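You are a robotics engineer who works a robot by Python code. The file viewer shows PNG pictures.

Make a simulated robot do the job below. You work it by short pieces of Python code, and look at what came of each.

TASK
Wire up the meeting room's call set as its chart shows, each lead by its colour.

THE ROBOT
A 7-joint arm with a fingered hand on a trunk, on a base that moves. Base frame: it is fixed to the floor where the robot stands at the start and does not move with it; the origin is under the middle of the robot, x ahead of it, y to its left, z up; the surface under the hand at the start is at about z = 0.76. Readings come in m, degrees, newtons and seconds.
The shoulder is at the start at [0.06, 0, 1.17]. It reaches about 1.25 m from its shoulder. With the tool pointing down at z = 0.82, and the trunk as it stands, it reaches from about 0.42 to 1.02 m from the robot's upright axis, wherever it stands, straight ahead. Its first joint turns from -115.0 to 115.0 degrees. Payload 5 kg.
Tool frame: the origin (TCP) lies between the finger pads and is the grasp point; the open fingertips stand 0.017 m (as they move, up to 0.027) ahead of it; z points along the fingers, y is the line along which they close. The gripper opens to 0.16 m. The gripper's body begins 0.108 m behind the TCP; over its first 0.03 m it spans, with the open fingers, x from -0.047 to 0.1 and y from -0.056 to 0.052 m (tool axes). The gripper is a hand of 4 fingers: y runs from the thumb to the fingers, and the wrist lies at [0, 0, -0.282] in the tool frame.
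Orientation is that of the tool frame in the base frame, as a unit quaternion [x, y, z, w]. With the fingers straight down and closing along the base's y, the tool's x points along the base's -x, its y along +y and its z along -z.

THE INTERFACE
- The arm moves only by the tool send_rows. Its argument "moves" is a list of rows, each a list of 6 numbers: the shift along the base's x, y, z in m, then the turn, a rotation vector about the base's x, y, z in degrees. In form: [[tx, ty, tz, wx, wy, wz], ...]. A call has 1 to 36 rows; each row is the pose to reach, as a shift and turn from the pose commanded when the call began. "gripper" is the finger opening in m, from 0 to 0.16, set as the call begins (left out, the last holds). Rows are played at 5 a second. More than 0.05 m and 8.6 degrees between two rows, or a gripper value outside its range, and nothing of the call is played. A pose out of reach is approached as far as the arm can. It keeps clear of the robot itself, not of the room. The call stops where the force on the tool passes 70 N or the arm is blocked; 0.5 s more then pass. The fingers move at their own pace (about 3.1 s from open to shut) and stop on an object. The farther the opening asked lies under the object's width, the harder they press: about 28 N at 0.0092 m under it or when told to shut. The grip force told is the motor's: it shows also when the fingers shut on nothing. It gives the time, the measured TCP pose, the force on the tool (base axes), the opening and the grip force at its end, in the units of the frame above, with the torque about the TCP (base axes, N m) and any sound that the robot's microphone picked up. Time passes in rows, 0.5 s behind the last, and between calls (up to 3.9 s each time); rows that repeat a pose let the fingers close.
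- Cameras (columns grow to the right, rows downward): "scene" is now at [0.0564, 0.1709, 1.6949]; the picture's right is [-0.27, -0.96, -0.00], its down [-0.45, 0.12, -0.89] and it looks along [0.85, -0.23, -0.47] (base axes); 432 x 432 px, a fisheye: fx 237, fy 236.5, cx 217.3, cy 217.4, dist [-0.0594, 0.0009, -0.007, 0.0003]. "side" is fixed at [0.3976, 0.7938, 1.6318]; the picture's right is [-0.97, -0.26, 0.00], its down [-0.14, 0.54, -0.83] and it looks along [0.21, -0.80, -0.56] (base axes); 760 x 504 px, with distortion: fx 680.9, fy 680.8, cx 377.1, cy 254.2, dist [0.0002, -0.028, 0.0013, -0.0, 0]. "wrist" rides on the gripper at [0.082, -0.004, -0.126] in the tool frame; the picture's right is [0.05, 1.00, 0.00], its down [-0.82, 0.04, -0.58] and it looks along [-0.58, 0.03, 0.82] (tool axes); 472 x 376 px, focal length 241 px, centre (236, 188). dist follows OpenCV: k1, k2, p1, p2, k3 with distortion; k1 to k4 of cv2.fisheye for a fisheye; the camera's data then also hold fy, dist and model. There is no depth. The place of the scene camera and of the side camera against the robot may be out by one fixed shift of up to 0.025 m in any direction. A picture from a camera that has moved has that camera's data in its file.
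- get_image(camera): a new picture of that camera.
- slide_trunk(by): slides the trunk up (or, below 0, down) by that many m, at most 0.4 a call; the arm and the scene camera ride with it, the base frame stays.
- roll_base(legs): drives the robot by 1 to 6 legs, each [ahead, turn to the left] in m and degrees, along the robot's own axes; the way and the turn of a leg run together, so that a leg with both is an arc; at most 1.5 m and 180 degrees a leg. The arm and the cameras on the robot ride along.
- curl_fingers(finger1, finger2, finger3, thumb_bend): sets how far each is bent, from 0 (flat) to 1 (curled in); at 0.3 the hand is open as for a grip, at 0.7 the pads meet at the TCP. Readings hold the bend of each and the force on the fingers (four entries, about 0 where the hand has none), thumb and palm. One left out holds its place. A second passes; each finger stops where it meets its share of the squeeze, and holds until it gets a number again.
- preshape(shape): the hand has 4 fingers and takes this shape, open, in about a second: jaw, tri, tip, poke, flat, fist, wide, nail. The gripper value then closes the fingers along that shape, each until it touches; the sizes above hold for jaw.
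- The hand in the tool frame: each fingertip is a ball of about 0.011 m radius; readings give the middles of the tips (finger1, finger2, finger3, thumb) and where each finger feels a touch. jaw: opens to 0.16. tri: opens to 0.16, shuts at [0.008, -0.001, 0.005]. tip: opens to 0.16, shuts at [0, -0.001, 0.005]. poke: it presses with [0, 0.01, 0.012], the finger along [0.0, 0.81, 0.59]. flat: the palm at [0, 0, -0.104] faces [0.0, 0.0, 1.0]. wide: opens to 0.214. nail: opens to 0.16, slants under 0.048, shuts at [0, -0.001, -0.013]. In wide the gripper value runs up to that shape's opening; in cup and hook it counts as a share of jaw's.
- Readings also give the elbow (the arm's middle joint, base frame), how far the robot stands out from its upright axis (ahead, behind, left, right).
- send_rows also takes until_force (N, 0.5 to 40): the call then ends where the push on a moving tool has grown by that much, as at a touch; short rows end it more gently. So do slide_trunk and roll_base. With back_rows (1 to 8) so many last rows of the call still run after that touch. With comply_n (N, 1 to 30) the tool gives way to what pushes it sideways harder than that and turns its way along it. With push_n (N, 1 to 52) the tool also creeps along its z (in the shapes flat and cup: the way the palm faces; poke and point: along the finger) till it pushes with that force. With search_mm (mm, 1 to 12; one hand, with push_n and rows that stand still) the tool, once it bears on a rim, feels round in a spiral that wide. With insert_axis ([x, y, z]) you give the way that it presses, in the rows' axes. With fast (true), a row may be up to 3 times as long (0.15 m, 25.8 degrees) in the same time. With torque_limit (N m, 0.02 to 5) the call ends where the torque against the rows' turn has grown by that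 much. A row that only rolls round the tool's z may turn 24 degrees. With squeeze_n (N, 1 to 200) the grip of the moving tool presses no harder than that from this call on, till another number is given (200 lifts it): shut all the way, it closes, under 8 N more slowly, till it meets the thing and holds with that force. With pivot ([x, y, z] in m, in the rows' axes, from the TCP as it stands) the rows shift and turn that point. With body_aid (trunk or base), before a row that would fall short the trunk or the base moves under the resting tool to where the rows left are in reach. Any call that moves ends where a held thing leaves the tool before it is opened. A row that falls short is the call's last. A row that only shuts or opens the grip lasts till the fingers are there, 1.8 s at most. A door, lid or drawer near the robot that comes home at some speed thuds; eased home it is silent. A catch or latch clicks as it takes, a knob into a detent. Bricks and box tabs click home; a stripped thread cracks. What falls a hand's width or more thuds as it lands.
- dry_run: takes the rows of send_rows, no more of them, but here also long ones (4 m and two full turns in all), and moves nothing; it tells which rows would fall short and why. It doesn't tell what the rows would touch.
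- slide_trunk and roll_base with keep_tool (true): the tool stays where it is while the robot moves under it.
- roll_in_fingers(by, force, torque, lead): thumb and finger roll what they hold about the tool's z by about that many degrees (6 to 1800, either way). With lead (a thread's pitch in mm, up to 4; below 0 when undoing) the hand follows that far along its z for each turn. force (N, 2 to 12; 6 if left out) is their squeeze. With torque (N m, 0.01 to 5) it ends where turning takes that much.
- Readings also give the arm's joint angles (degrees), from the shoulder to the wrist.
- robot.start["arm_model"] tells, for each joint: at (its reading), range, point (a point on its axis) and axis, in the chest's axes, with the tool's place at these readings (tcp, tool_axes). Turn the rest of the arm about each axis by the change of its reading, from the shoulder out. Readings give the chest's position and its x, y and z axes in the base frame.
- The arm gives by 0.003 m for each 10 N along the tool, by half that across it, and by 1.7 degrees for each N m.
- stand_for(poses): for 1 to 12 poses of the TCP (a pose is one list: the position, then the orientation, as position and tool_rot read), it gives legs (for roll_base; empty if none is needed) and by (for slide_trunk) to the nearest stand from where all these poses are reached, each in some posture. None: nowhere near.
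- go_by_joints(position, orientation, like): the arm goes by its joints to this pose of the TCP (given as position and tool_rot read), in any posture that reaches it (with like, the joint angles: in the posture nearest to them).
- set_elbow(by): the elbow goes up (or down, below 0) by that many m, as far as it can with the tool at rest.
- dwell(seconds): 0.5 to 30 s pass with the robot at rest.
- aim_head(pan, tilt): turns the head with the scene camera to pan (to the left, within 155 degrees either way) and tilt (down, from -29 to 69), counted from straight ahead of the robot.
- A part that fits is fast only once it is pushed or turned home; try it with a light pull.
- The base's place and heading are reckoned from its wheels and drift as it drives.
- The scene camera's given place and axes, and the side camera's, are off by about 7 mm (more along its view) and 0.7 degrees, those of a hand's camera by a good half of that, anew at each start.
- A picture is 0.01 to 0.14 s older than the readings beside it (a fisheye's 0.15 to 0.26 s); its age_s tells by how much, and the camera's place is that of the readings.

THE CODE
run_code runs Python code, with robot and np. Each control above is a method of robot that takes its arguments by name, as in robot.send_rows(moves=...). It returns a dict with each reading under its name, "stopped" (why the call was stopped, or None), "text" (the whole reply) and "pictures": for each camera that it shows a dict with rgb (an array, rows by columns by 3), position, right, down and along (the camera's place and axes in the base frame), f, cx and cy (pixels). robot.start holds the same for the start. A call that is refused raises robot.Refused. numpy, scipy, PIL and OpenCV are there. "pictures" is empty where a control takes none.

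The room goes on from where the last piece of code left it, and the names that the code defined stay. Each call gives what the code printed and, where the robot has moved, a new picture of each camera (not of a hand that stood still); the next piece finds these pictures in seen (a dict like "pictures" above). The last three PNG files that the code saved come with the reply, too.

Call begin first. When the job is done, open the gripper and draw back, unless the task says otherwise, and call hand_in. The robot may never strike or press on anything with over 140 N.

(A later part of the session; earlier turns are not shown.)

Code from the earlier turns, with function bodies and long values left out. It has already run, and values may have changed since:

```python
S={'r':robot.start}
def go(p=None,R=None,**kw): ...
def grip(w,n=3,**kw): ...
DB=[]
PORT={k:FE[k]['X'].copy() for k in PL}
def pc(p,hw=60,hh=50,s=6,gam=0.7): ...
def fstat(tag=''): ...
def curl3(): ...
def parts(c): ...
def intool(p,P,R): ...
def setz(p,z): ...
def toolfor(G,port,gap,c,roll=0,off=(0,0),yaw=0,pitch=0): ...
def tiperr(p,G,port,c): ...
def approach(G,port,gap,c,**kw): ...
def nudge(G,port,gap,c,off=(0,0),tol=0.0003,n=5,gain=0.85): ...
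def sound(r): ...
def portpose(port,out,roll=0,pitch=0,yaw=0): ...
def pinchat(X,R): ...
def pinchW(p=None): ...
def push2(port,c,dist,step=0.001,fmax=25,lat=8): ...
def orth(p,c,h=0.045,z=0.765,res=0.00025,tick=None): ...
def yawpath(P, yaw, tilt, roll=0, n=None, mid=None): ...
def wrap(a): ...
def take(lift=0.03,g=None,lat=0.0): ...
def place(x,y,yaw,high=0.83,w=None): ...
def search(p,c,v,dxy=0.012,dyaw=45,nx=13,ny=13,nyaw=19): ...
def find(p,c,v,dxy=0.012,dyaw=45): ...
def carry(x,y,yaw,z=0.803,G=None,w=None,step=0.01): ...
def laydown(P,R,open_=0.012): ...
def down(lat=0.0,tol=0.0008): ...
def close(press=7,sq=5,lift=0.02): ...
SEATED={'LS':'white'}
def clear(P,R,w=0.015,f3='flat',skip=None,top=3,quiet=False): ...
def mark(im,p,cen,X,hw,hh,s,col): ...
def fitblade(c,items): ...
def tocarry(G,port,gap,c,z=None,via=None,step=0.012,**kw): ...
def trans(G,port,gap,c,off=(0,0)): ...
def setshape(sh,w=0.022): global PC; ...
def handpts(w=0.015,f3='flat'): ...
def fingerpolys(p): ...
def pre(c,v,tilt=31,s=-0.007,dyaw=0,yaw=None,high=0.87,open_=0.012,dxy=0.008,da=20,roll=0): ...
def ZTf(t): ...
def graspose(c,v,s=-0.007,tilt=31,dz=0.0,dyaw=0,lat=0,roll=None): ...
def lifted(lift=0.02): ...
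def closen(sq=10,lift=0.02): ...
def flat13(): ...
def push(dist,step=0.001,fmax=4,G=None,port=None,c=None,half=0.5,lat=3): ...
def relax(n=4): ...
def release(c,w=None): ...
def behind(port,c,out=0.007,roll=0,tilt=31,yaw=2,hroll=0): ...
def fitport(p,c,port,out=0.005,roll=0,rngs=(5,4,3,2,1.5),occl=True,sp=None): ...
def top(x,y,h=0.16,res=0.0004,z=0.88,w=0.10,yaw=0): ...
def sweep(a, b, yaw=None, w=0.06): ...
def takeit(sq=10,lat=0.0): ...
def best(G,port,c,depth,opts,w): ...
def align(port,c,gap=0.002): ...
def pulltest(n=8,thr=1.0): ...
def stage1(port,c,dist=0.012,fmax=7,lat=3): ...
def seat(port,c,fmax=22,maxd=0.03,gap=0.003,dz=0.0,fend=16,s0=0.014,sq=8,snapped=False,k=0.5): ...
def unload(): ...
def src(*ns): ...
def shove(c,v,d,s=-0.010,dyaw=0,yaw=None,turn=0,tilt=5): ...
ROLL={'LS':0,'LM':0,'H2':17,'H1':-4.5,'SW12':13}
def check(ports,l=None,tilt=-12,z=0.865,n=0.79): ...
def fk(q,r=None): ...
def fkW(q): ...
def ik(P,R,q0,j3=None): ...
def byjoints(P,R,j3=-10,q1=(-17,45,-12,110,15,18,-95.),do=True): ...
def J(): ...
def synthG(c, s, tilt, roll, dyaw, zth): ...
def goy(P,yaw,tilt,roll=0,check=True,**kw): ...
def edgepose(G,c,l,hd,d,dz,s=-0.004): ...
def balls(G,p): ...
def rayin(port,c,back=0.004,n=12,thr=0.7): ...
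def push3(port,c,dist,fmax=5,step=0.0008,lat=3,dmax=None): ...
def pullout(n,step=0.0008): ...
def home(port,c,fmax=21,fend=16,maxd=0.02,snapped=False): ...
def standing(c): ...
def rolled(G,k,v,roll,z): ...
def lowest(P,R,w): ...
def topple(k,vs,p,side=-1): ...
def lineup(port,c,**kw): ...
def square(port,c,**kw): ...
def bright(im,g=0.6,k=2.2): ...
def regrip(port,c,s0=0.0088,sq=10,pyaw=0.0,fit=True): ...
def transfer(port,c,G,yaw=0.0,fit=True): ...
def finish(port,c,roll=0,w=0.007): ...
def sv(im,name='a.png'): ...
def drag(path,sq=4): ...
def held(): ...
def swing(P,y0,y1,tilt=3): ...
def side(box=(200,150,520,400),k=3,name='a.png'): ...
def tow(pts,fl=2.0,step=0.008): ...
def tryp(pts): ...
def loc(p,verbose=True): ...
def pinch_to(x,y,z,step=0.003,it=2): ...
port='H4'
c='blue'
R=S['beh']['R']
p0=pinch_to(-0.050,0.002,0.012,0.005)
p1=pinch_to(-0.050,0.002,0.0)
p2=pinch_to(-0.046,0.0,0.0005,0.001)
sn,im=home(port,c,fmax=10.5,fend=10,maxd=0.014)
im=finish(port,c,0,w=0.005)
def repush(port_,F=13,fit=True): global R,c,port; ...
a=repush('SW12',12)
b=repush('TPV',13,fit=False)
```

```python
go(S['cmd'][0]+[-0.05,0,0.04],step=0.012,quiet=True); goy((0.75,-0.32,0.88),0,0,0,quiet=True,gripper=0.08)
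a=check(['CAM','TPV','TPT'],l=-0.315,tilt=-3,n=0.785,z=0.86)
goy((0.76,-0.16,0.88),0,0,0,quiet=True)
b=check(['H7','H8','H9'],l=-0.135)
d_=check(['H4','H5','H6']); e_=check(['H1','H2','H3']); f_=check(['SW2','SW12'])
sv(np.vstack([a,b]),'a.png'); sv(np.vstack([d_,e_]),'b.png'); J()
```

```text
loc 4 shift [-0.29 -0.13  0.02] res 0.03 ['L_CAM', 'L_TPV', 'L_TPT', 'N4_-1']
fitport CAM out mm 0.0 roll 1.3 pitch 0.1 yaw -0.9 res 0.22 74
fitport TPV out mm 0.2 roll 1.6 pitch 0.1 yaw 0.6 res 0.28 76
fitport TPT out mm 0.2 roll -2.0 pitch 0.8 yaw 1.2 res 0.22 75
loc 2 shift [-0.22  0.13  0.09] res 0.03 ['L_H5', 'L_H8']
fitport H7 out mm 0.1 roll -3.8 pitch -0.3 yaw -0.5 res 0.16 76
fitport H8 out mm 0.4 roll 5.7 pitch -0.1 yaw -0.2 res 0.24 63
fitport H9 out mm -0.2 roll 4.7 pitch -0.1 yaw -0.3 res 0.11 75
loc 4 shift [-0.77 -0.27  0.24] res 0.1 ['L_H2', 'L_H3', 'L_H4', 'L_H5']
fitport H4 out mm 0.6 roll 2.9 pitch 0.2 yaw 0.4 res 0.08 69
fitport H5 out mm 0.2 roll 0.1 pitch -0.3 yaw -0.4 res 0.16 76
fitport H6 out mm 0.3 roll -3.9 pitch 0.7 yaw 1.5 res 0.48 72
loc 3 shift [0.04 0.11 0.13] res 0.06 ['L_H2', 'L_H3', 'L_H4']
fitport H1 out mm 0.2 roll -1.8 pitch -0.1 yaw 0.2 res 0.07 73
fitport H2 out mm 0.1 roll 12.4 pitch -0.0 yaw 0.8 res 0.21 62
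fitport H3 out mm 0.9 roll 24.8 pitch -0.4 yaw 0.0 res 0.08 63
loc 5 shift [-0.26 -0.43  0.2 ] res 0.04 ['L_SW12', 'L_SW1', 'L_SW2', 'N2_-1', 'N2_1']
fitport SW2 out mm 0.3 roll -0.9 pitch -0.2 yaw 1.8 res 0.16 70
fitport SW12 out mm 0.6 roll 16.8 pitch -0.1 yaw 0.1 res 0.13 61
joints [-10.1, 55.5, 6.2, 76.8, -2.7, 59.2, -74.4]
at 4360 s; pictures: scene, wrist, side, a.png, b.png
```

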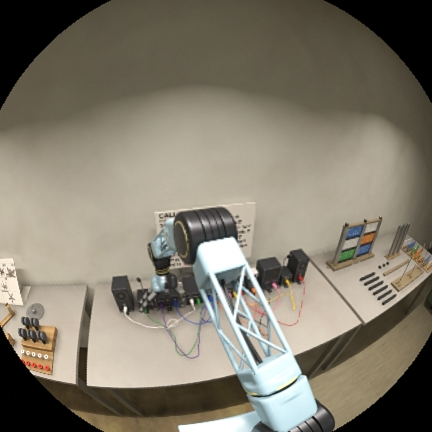

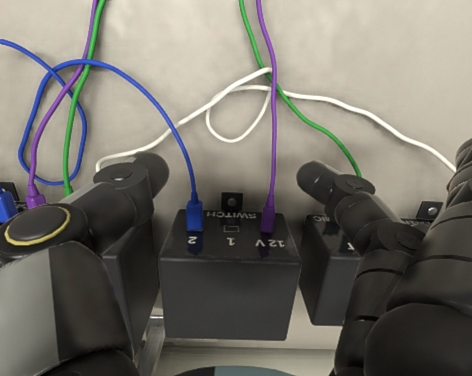

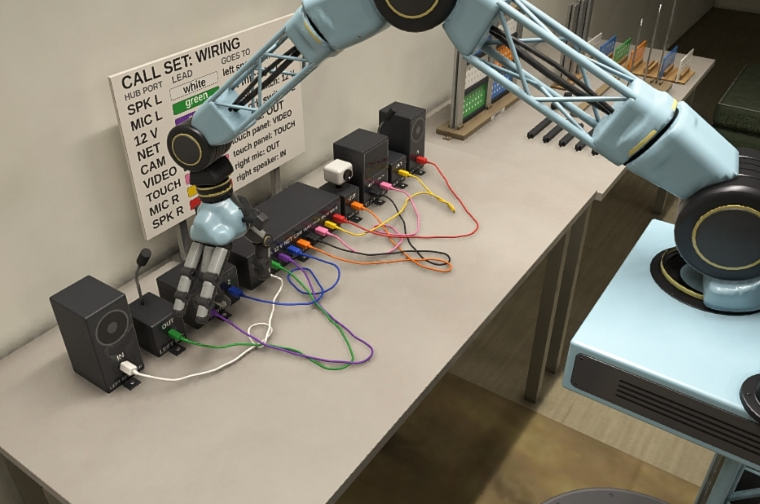

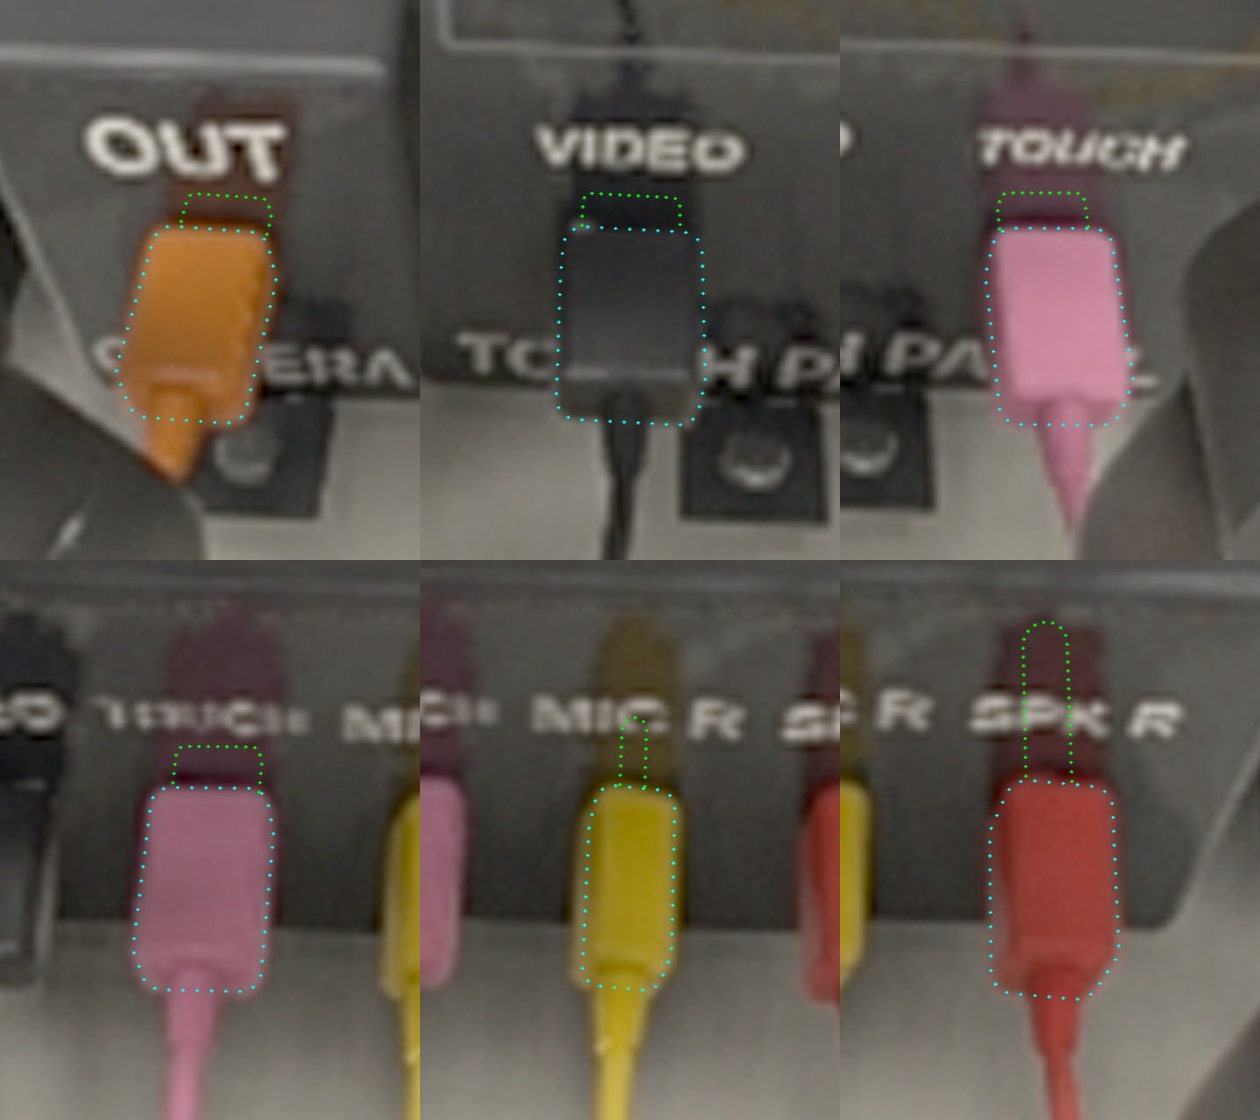

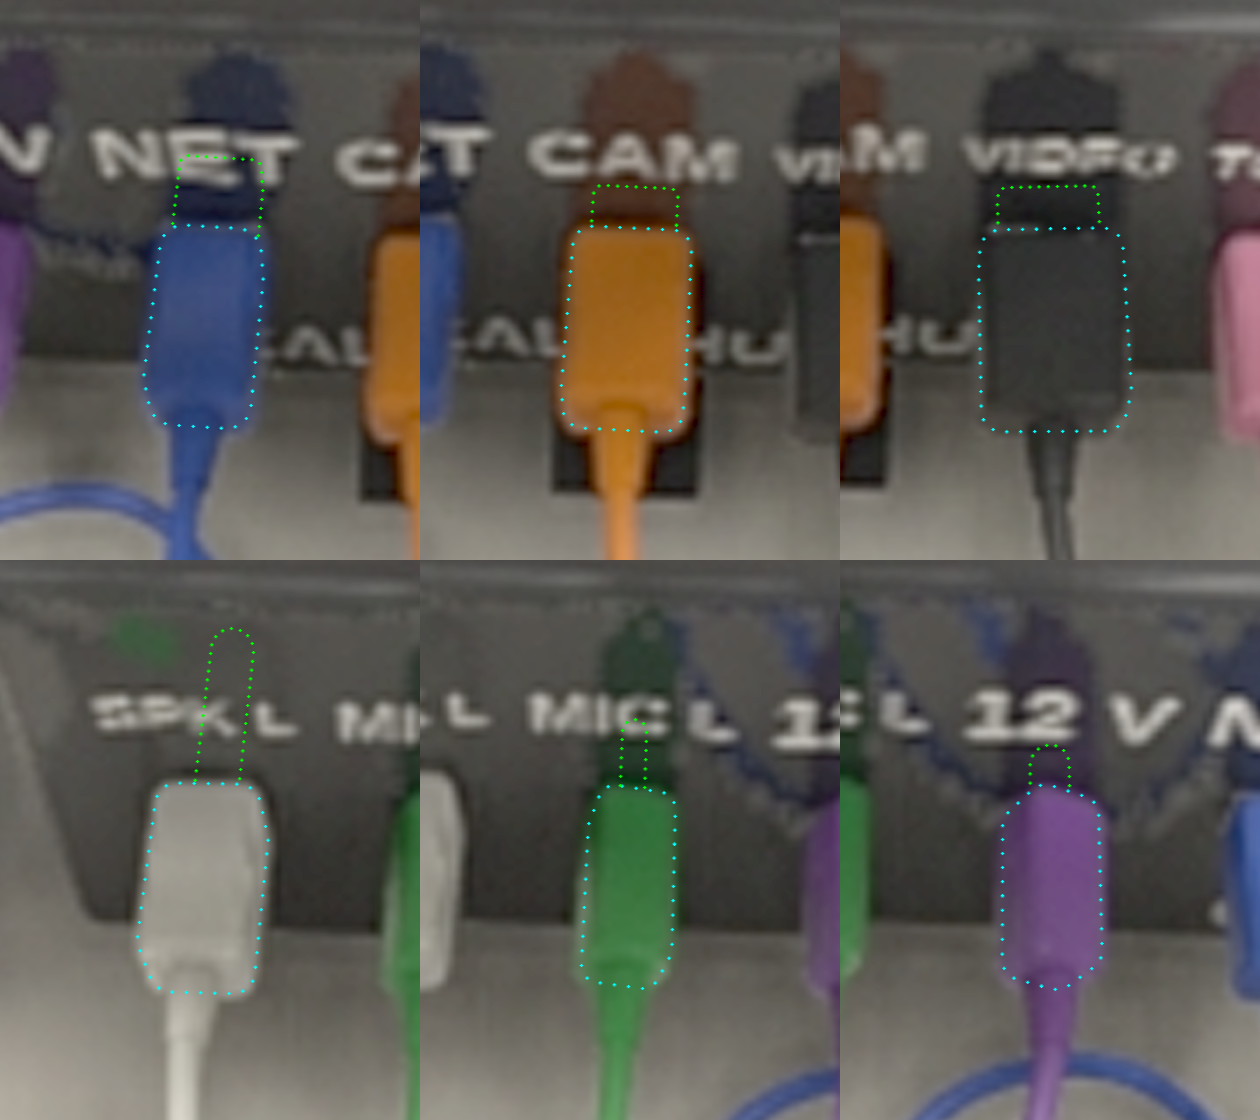

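```python
r=goy((0.72,S['cmd'][0][1],0.92),0,0,0,quiet=True)
r=goy((0.55,0.1,1.05),0,0,0,quiet=True,gripper=0.16)
r=robot.dwell(seconds=2)
print(r['text'])
```

```text
time: 4364.7
position: [0.6385, -0.1267, 1.05]
tool_rot: [0.172, 0.985, -0.002, 0.002]
contact_force: [0.4, -0.9, 1.3]
mean force: [-0.09, 0.02, -0.18]
moment: [-0.01, 0.01, 0.02]
gripper_width: 0.1601
grasp_force: 0.0
shape: tip
bend: [0.02, 0.3, 0.02, 0.29]
finger forces: [0.0, 0.1, 0.0, 0.0, 0.0, 0.1]
fingertips: [[0.0292, 0.1239, -0.0147], [0.0, 0.0902, 0.0061], [-0.0296, 0.1234, -0.0152], [-0.0001, -0.0929, 0.0038]]
joint angles: [-6.7, 12.8, 5.2, 125.6, -2.0, 41.4, -76.7]
elbow: [0.3025, -0.0846, 1.6476]
trunk travel left (down, up): [-0.524, 0.466]
robot x, y, heading: [0.0938, -0.0342, -19.7]
stands out: [0.604, 0.31, 0.35, 0.35]
chest position: [0.0954, -0.0342, 1.1702]
chest axes: [[0.9413, -0.3377, -0.0001], [0.3377, 0.9413, -0.0001], [0.0001, 0.0001, 1.0]]
head pan, tilt: [-15.4, 27.7]
at 4365 s; pictures: scene, wrist, side
```

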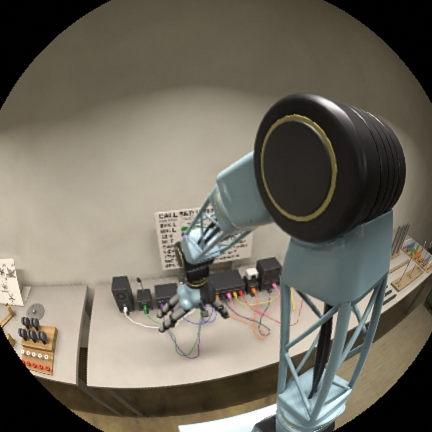

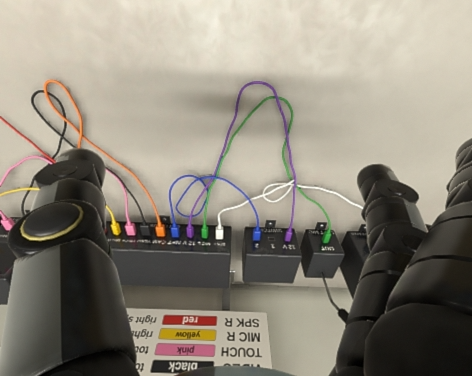

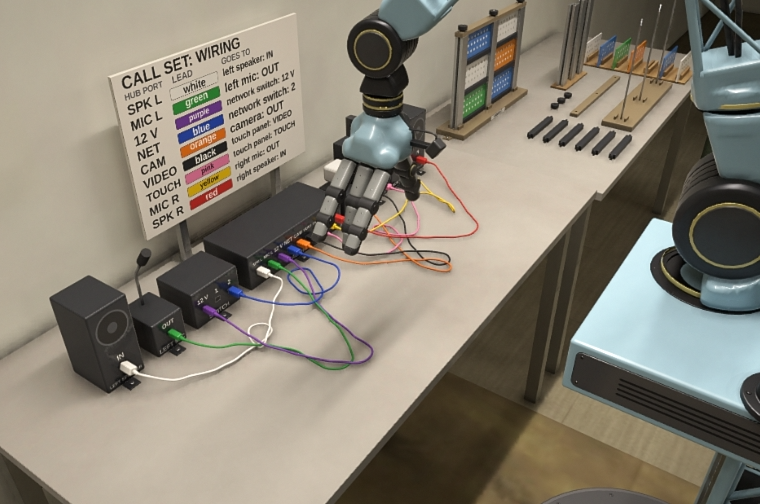

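```python
r=goy((0.55,-0.1,1.22),0,0,0,quiet=True,gripper=0.16)
r=robot.dwell(seconds=2)
print(r['position'], r['stopped'])
from PIL import Image
p=robot.get_image(camera='side')
im=p['pictures']['side']['rgb']
Image.fromarray(im[90:410,40:520]).resize((1440,960),Image.LANCZOS).save('final_side.png')
p=robot.get_image(camera='wrist')
im=p['pictures']['wrist']['rgb']
Image.fromarray(im[::-1,::-1]).resize((1416,1128),Image.LANCZOS).save('final_wrist.png')
```

```text
[0.5718, -0.3157, 1.2211] None
at 4368 s; pictures: scene, wrist, side, final_side.png, final_wrist.png
```

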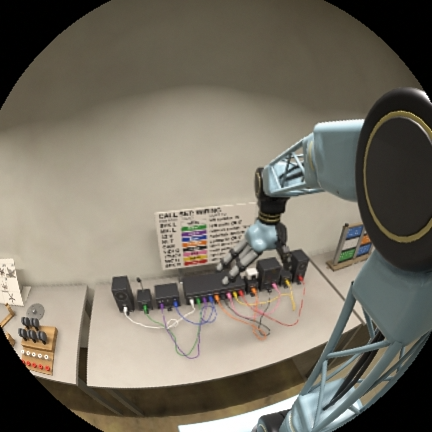

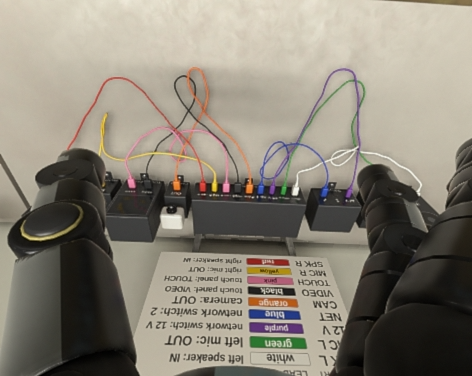

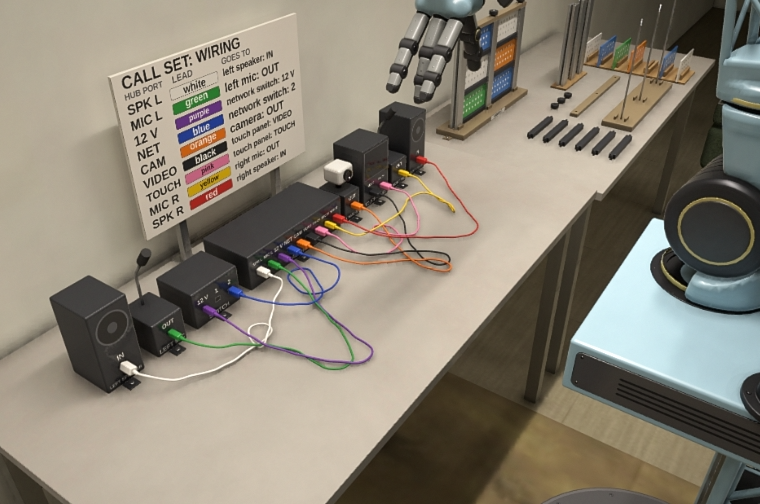

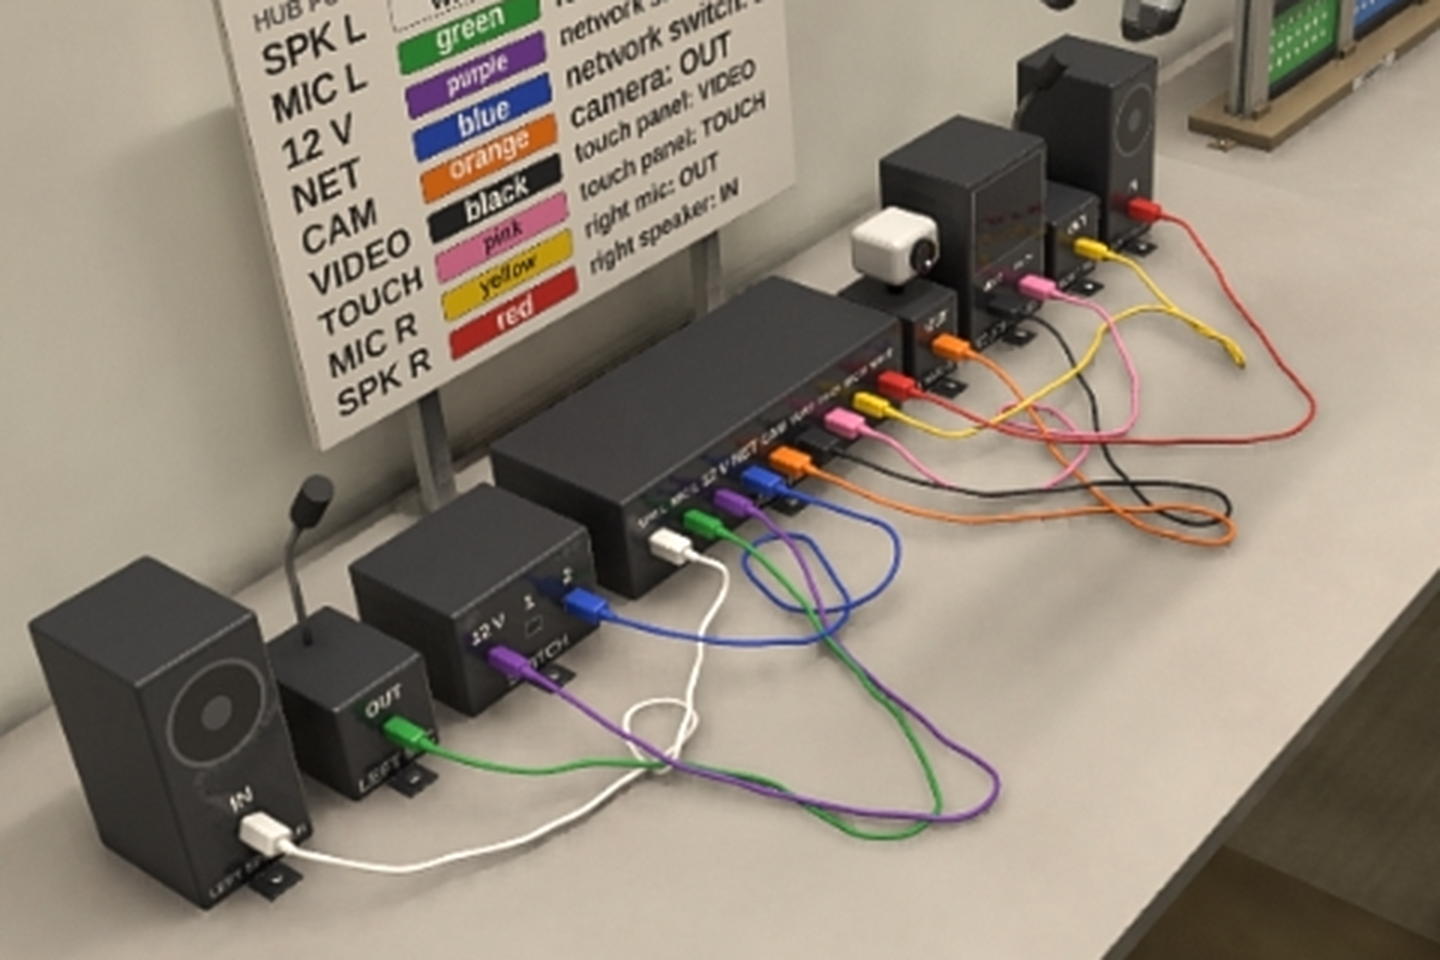

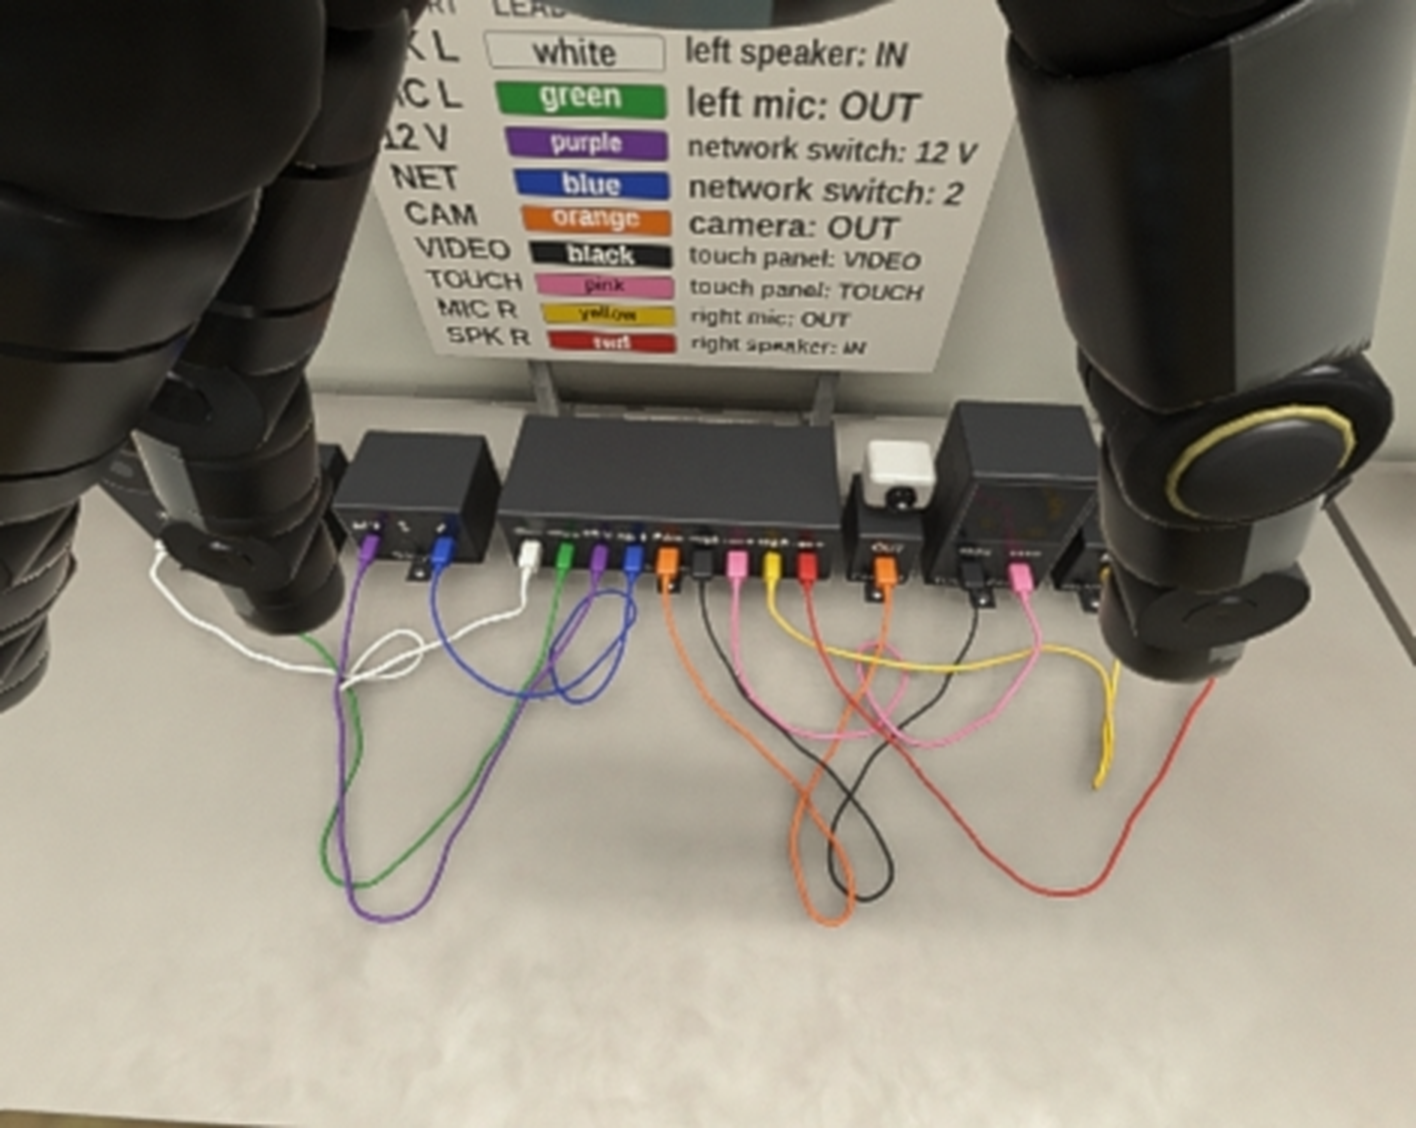

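Request:
hand_in()

```text
Handed in.
```

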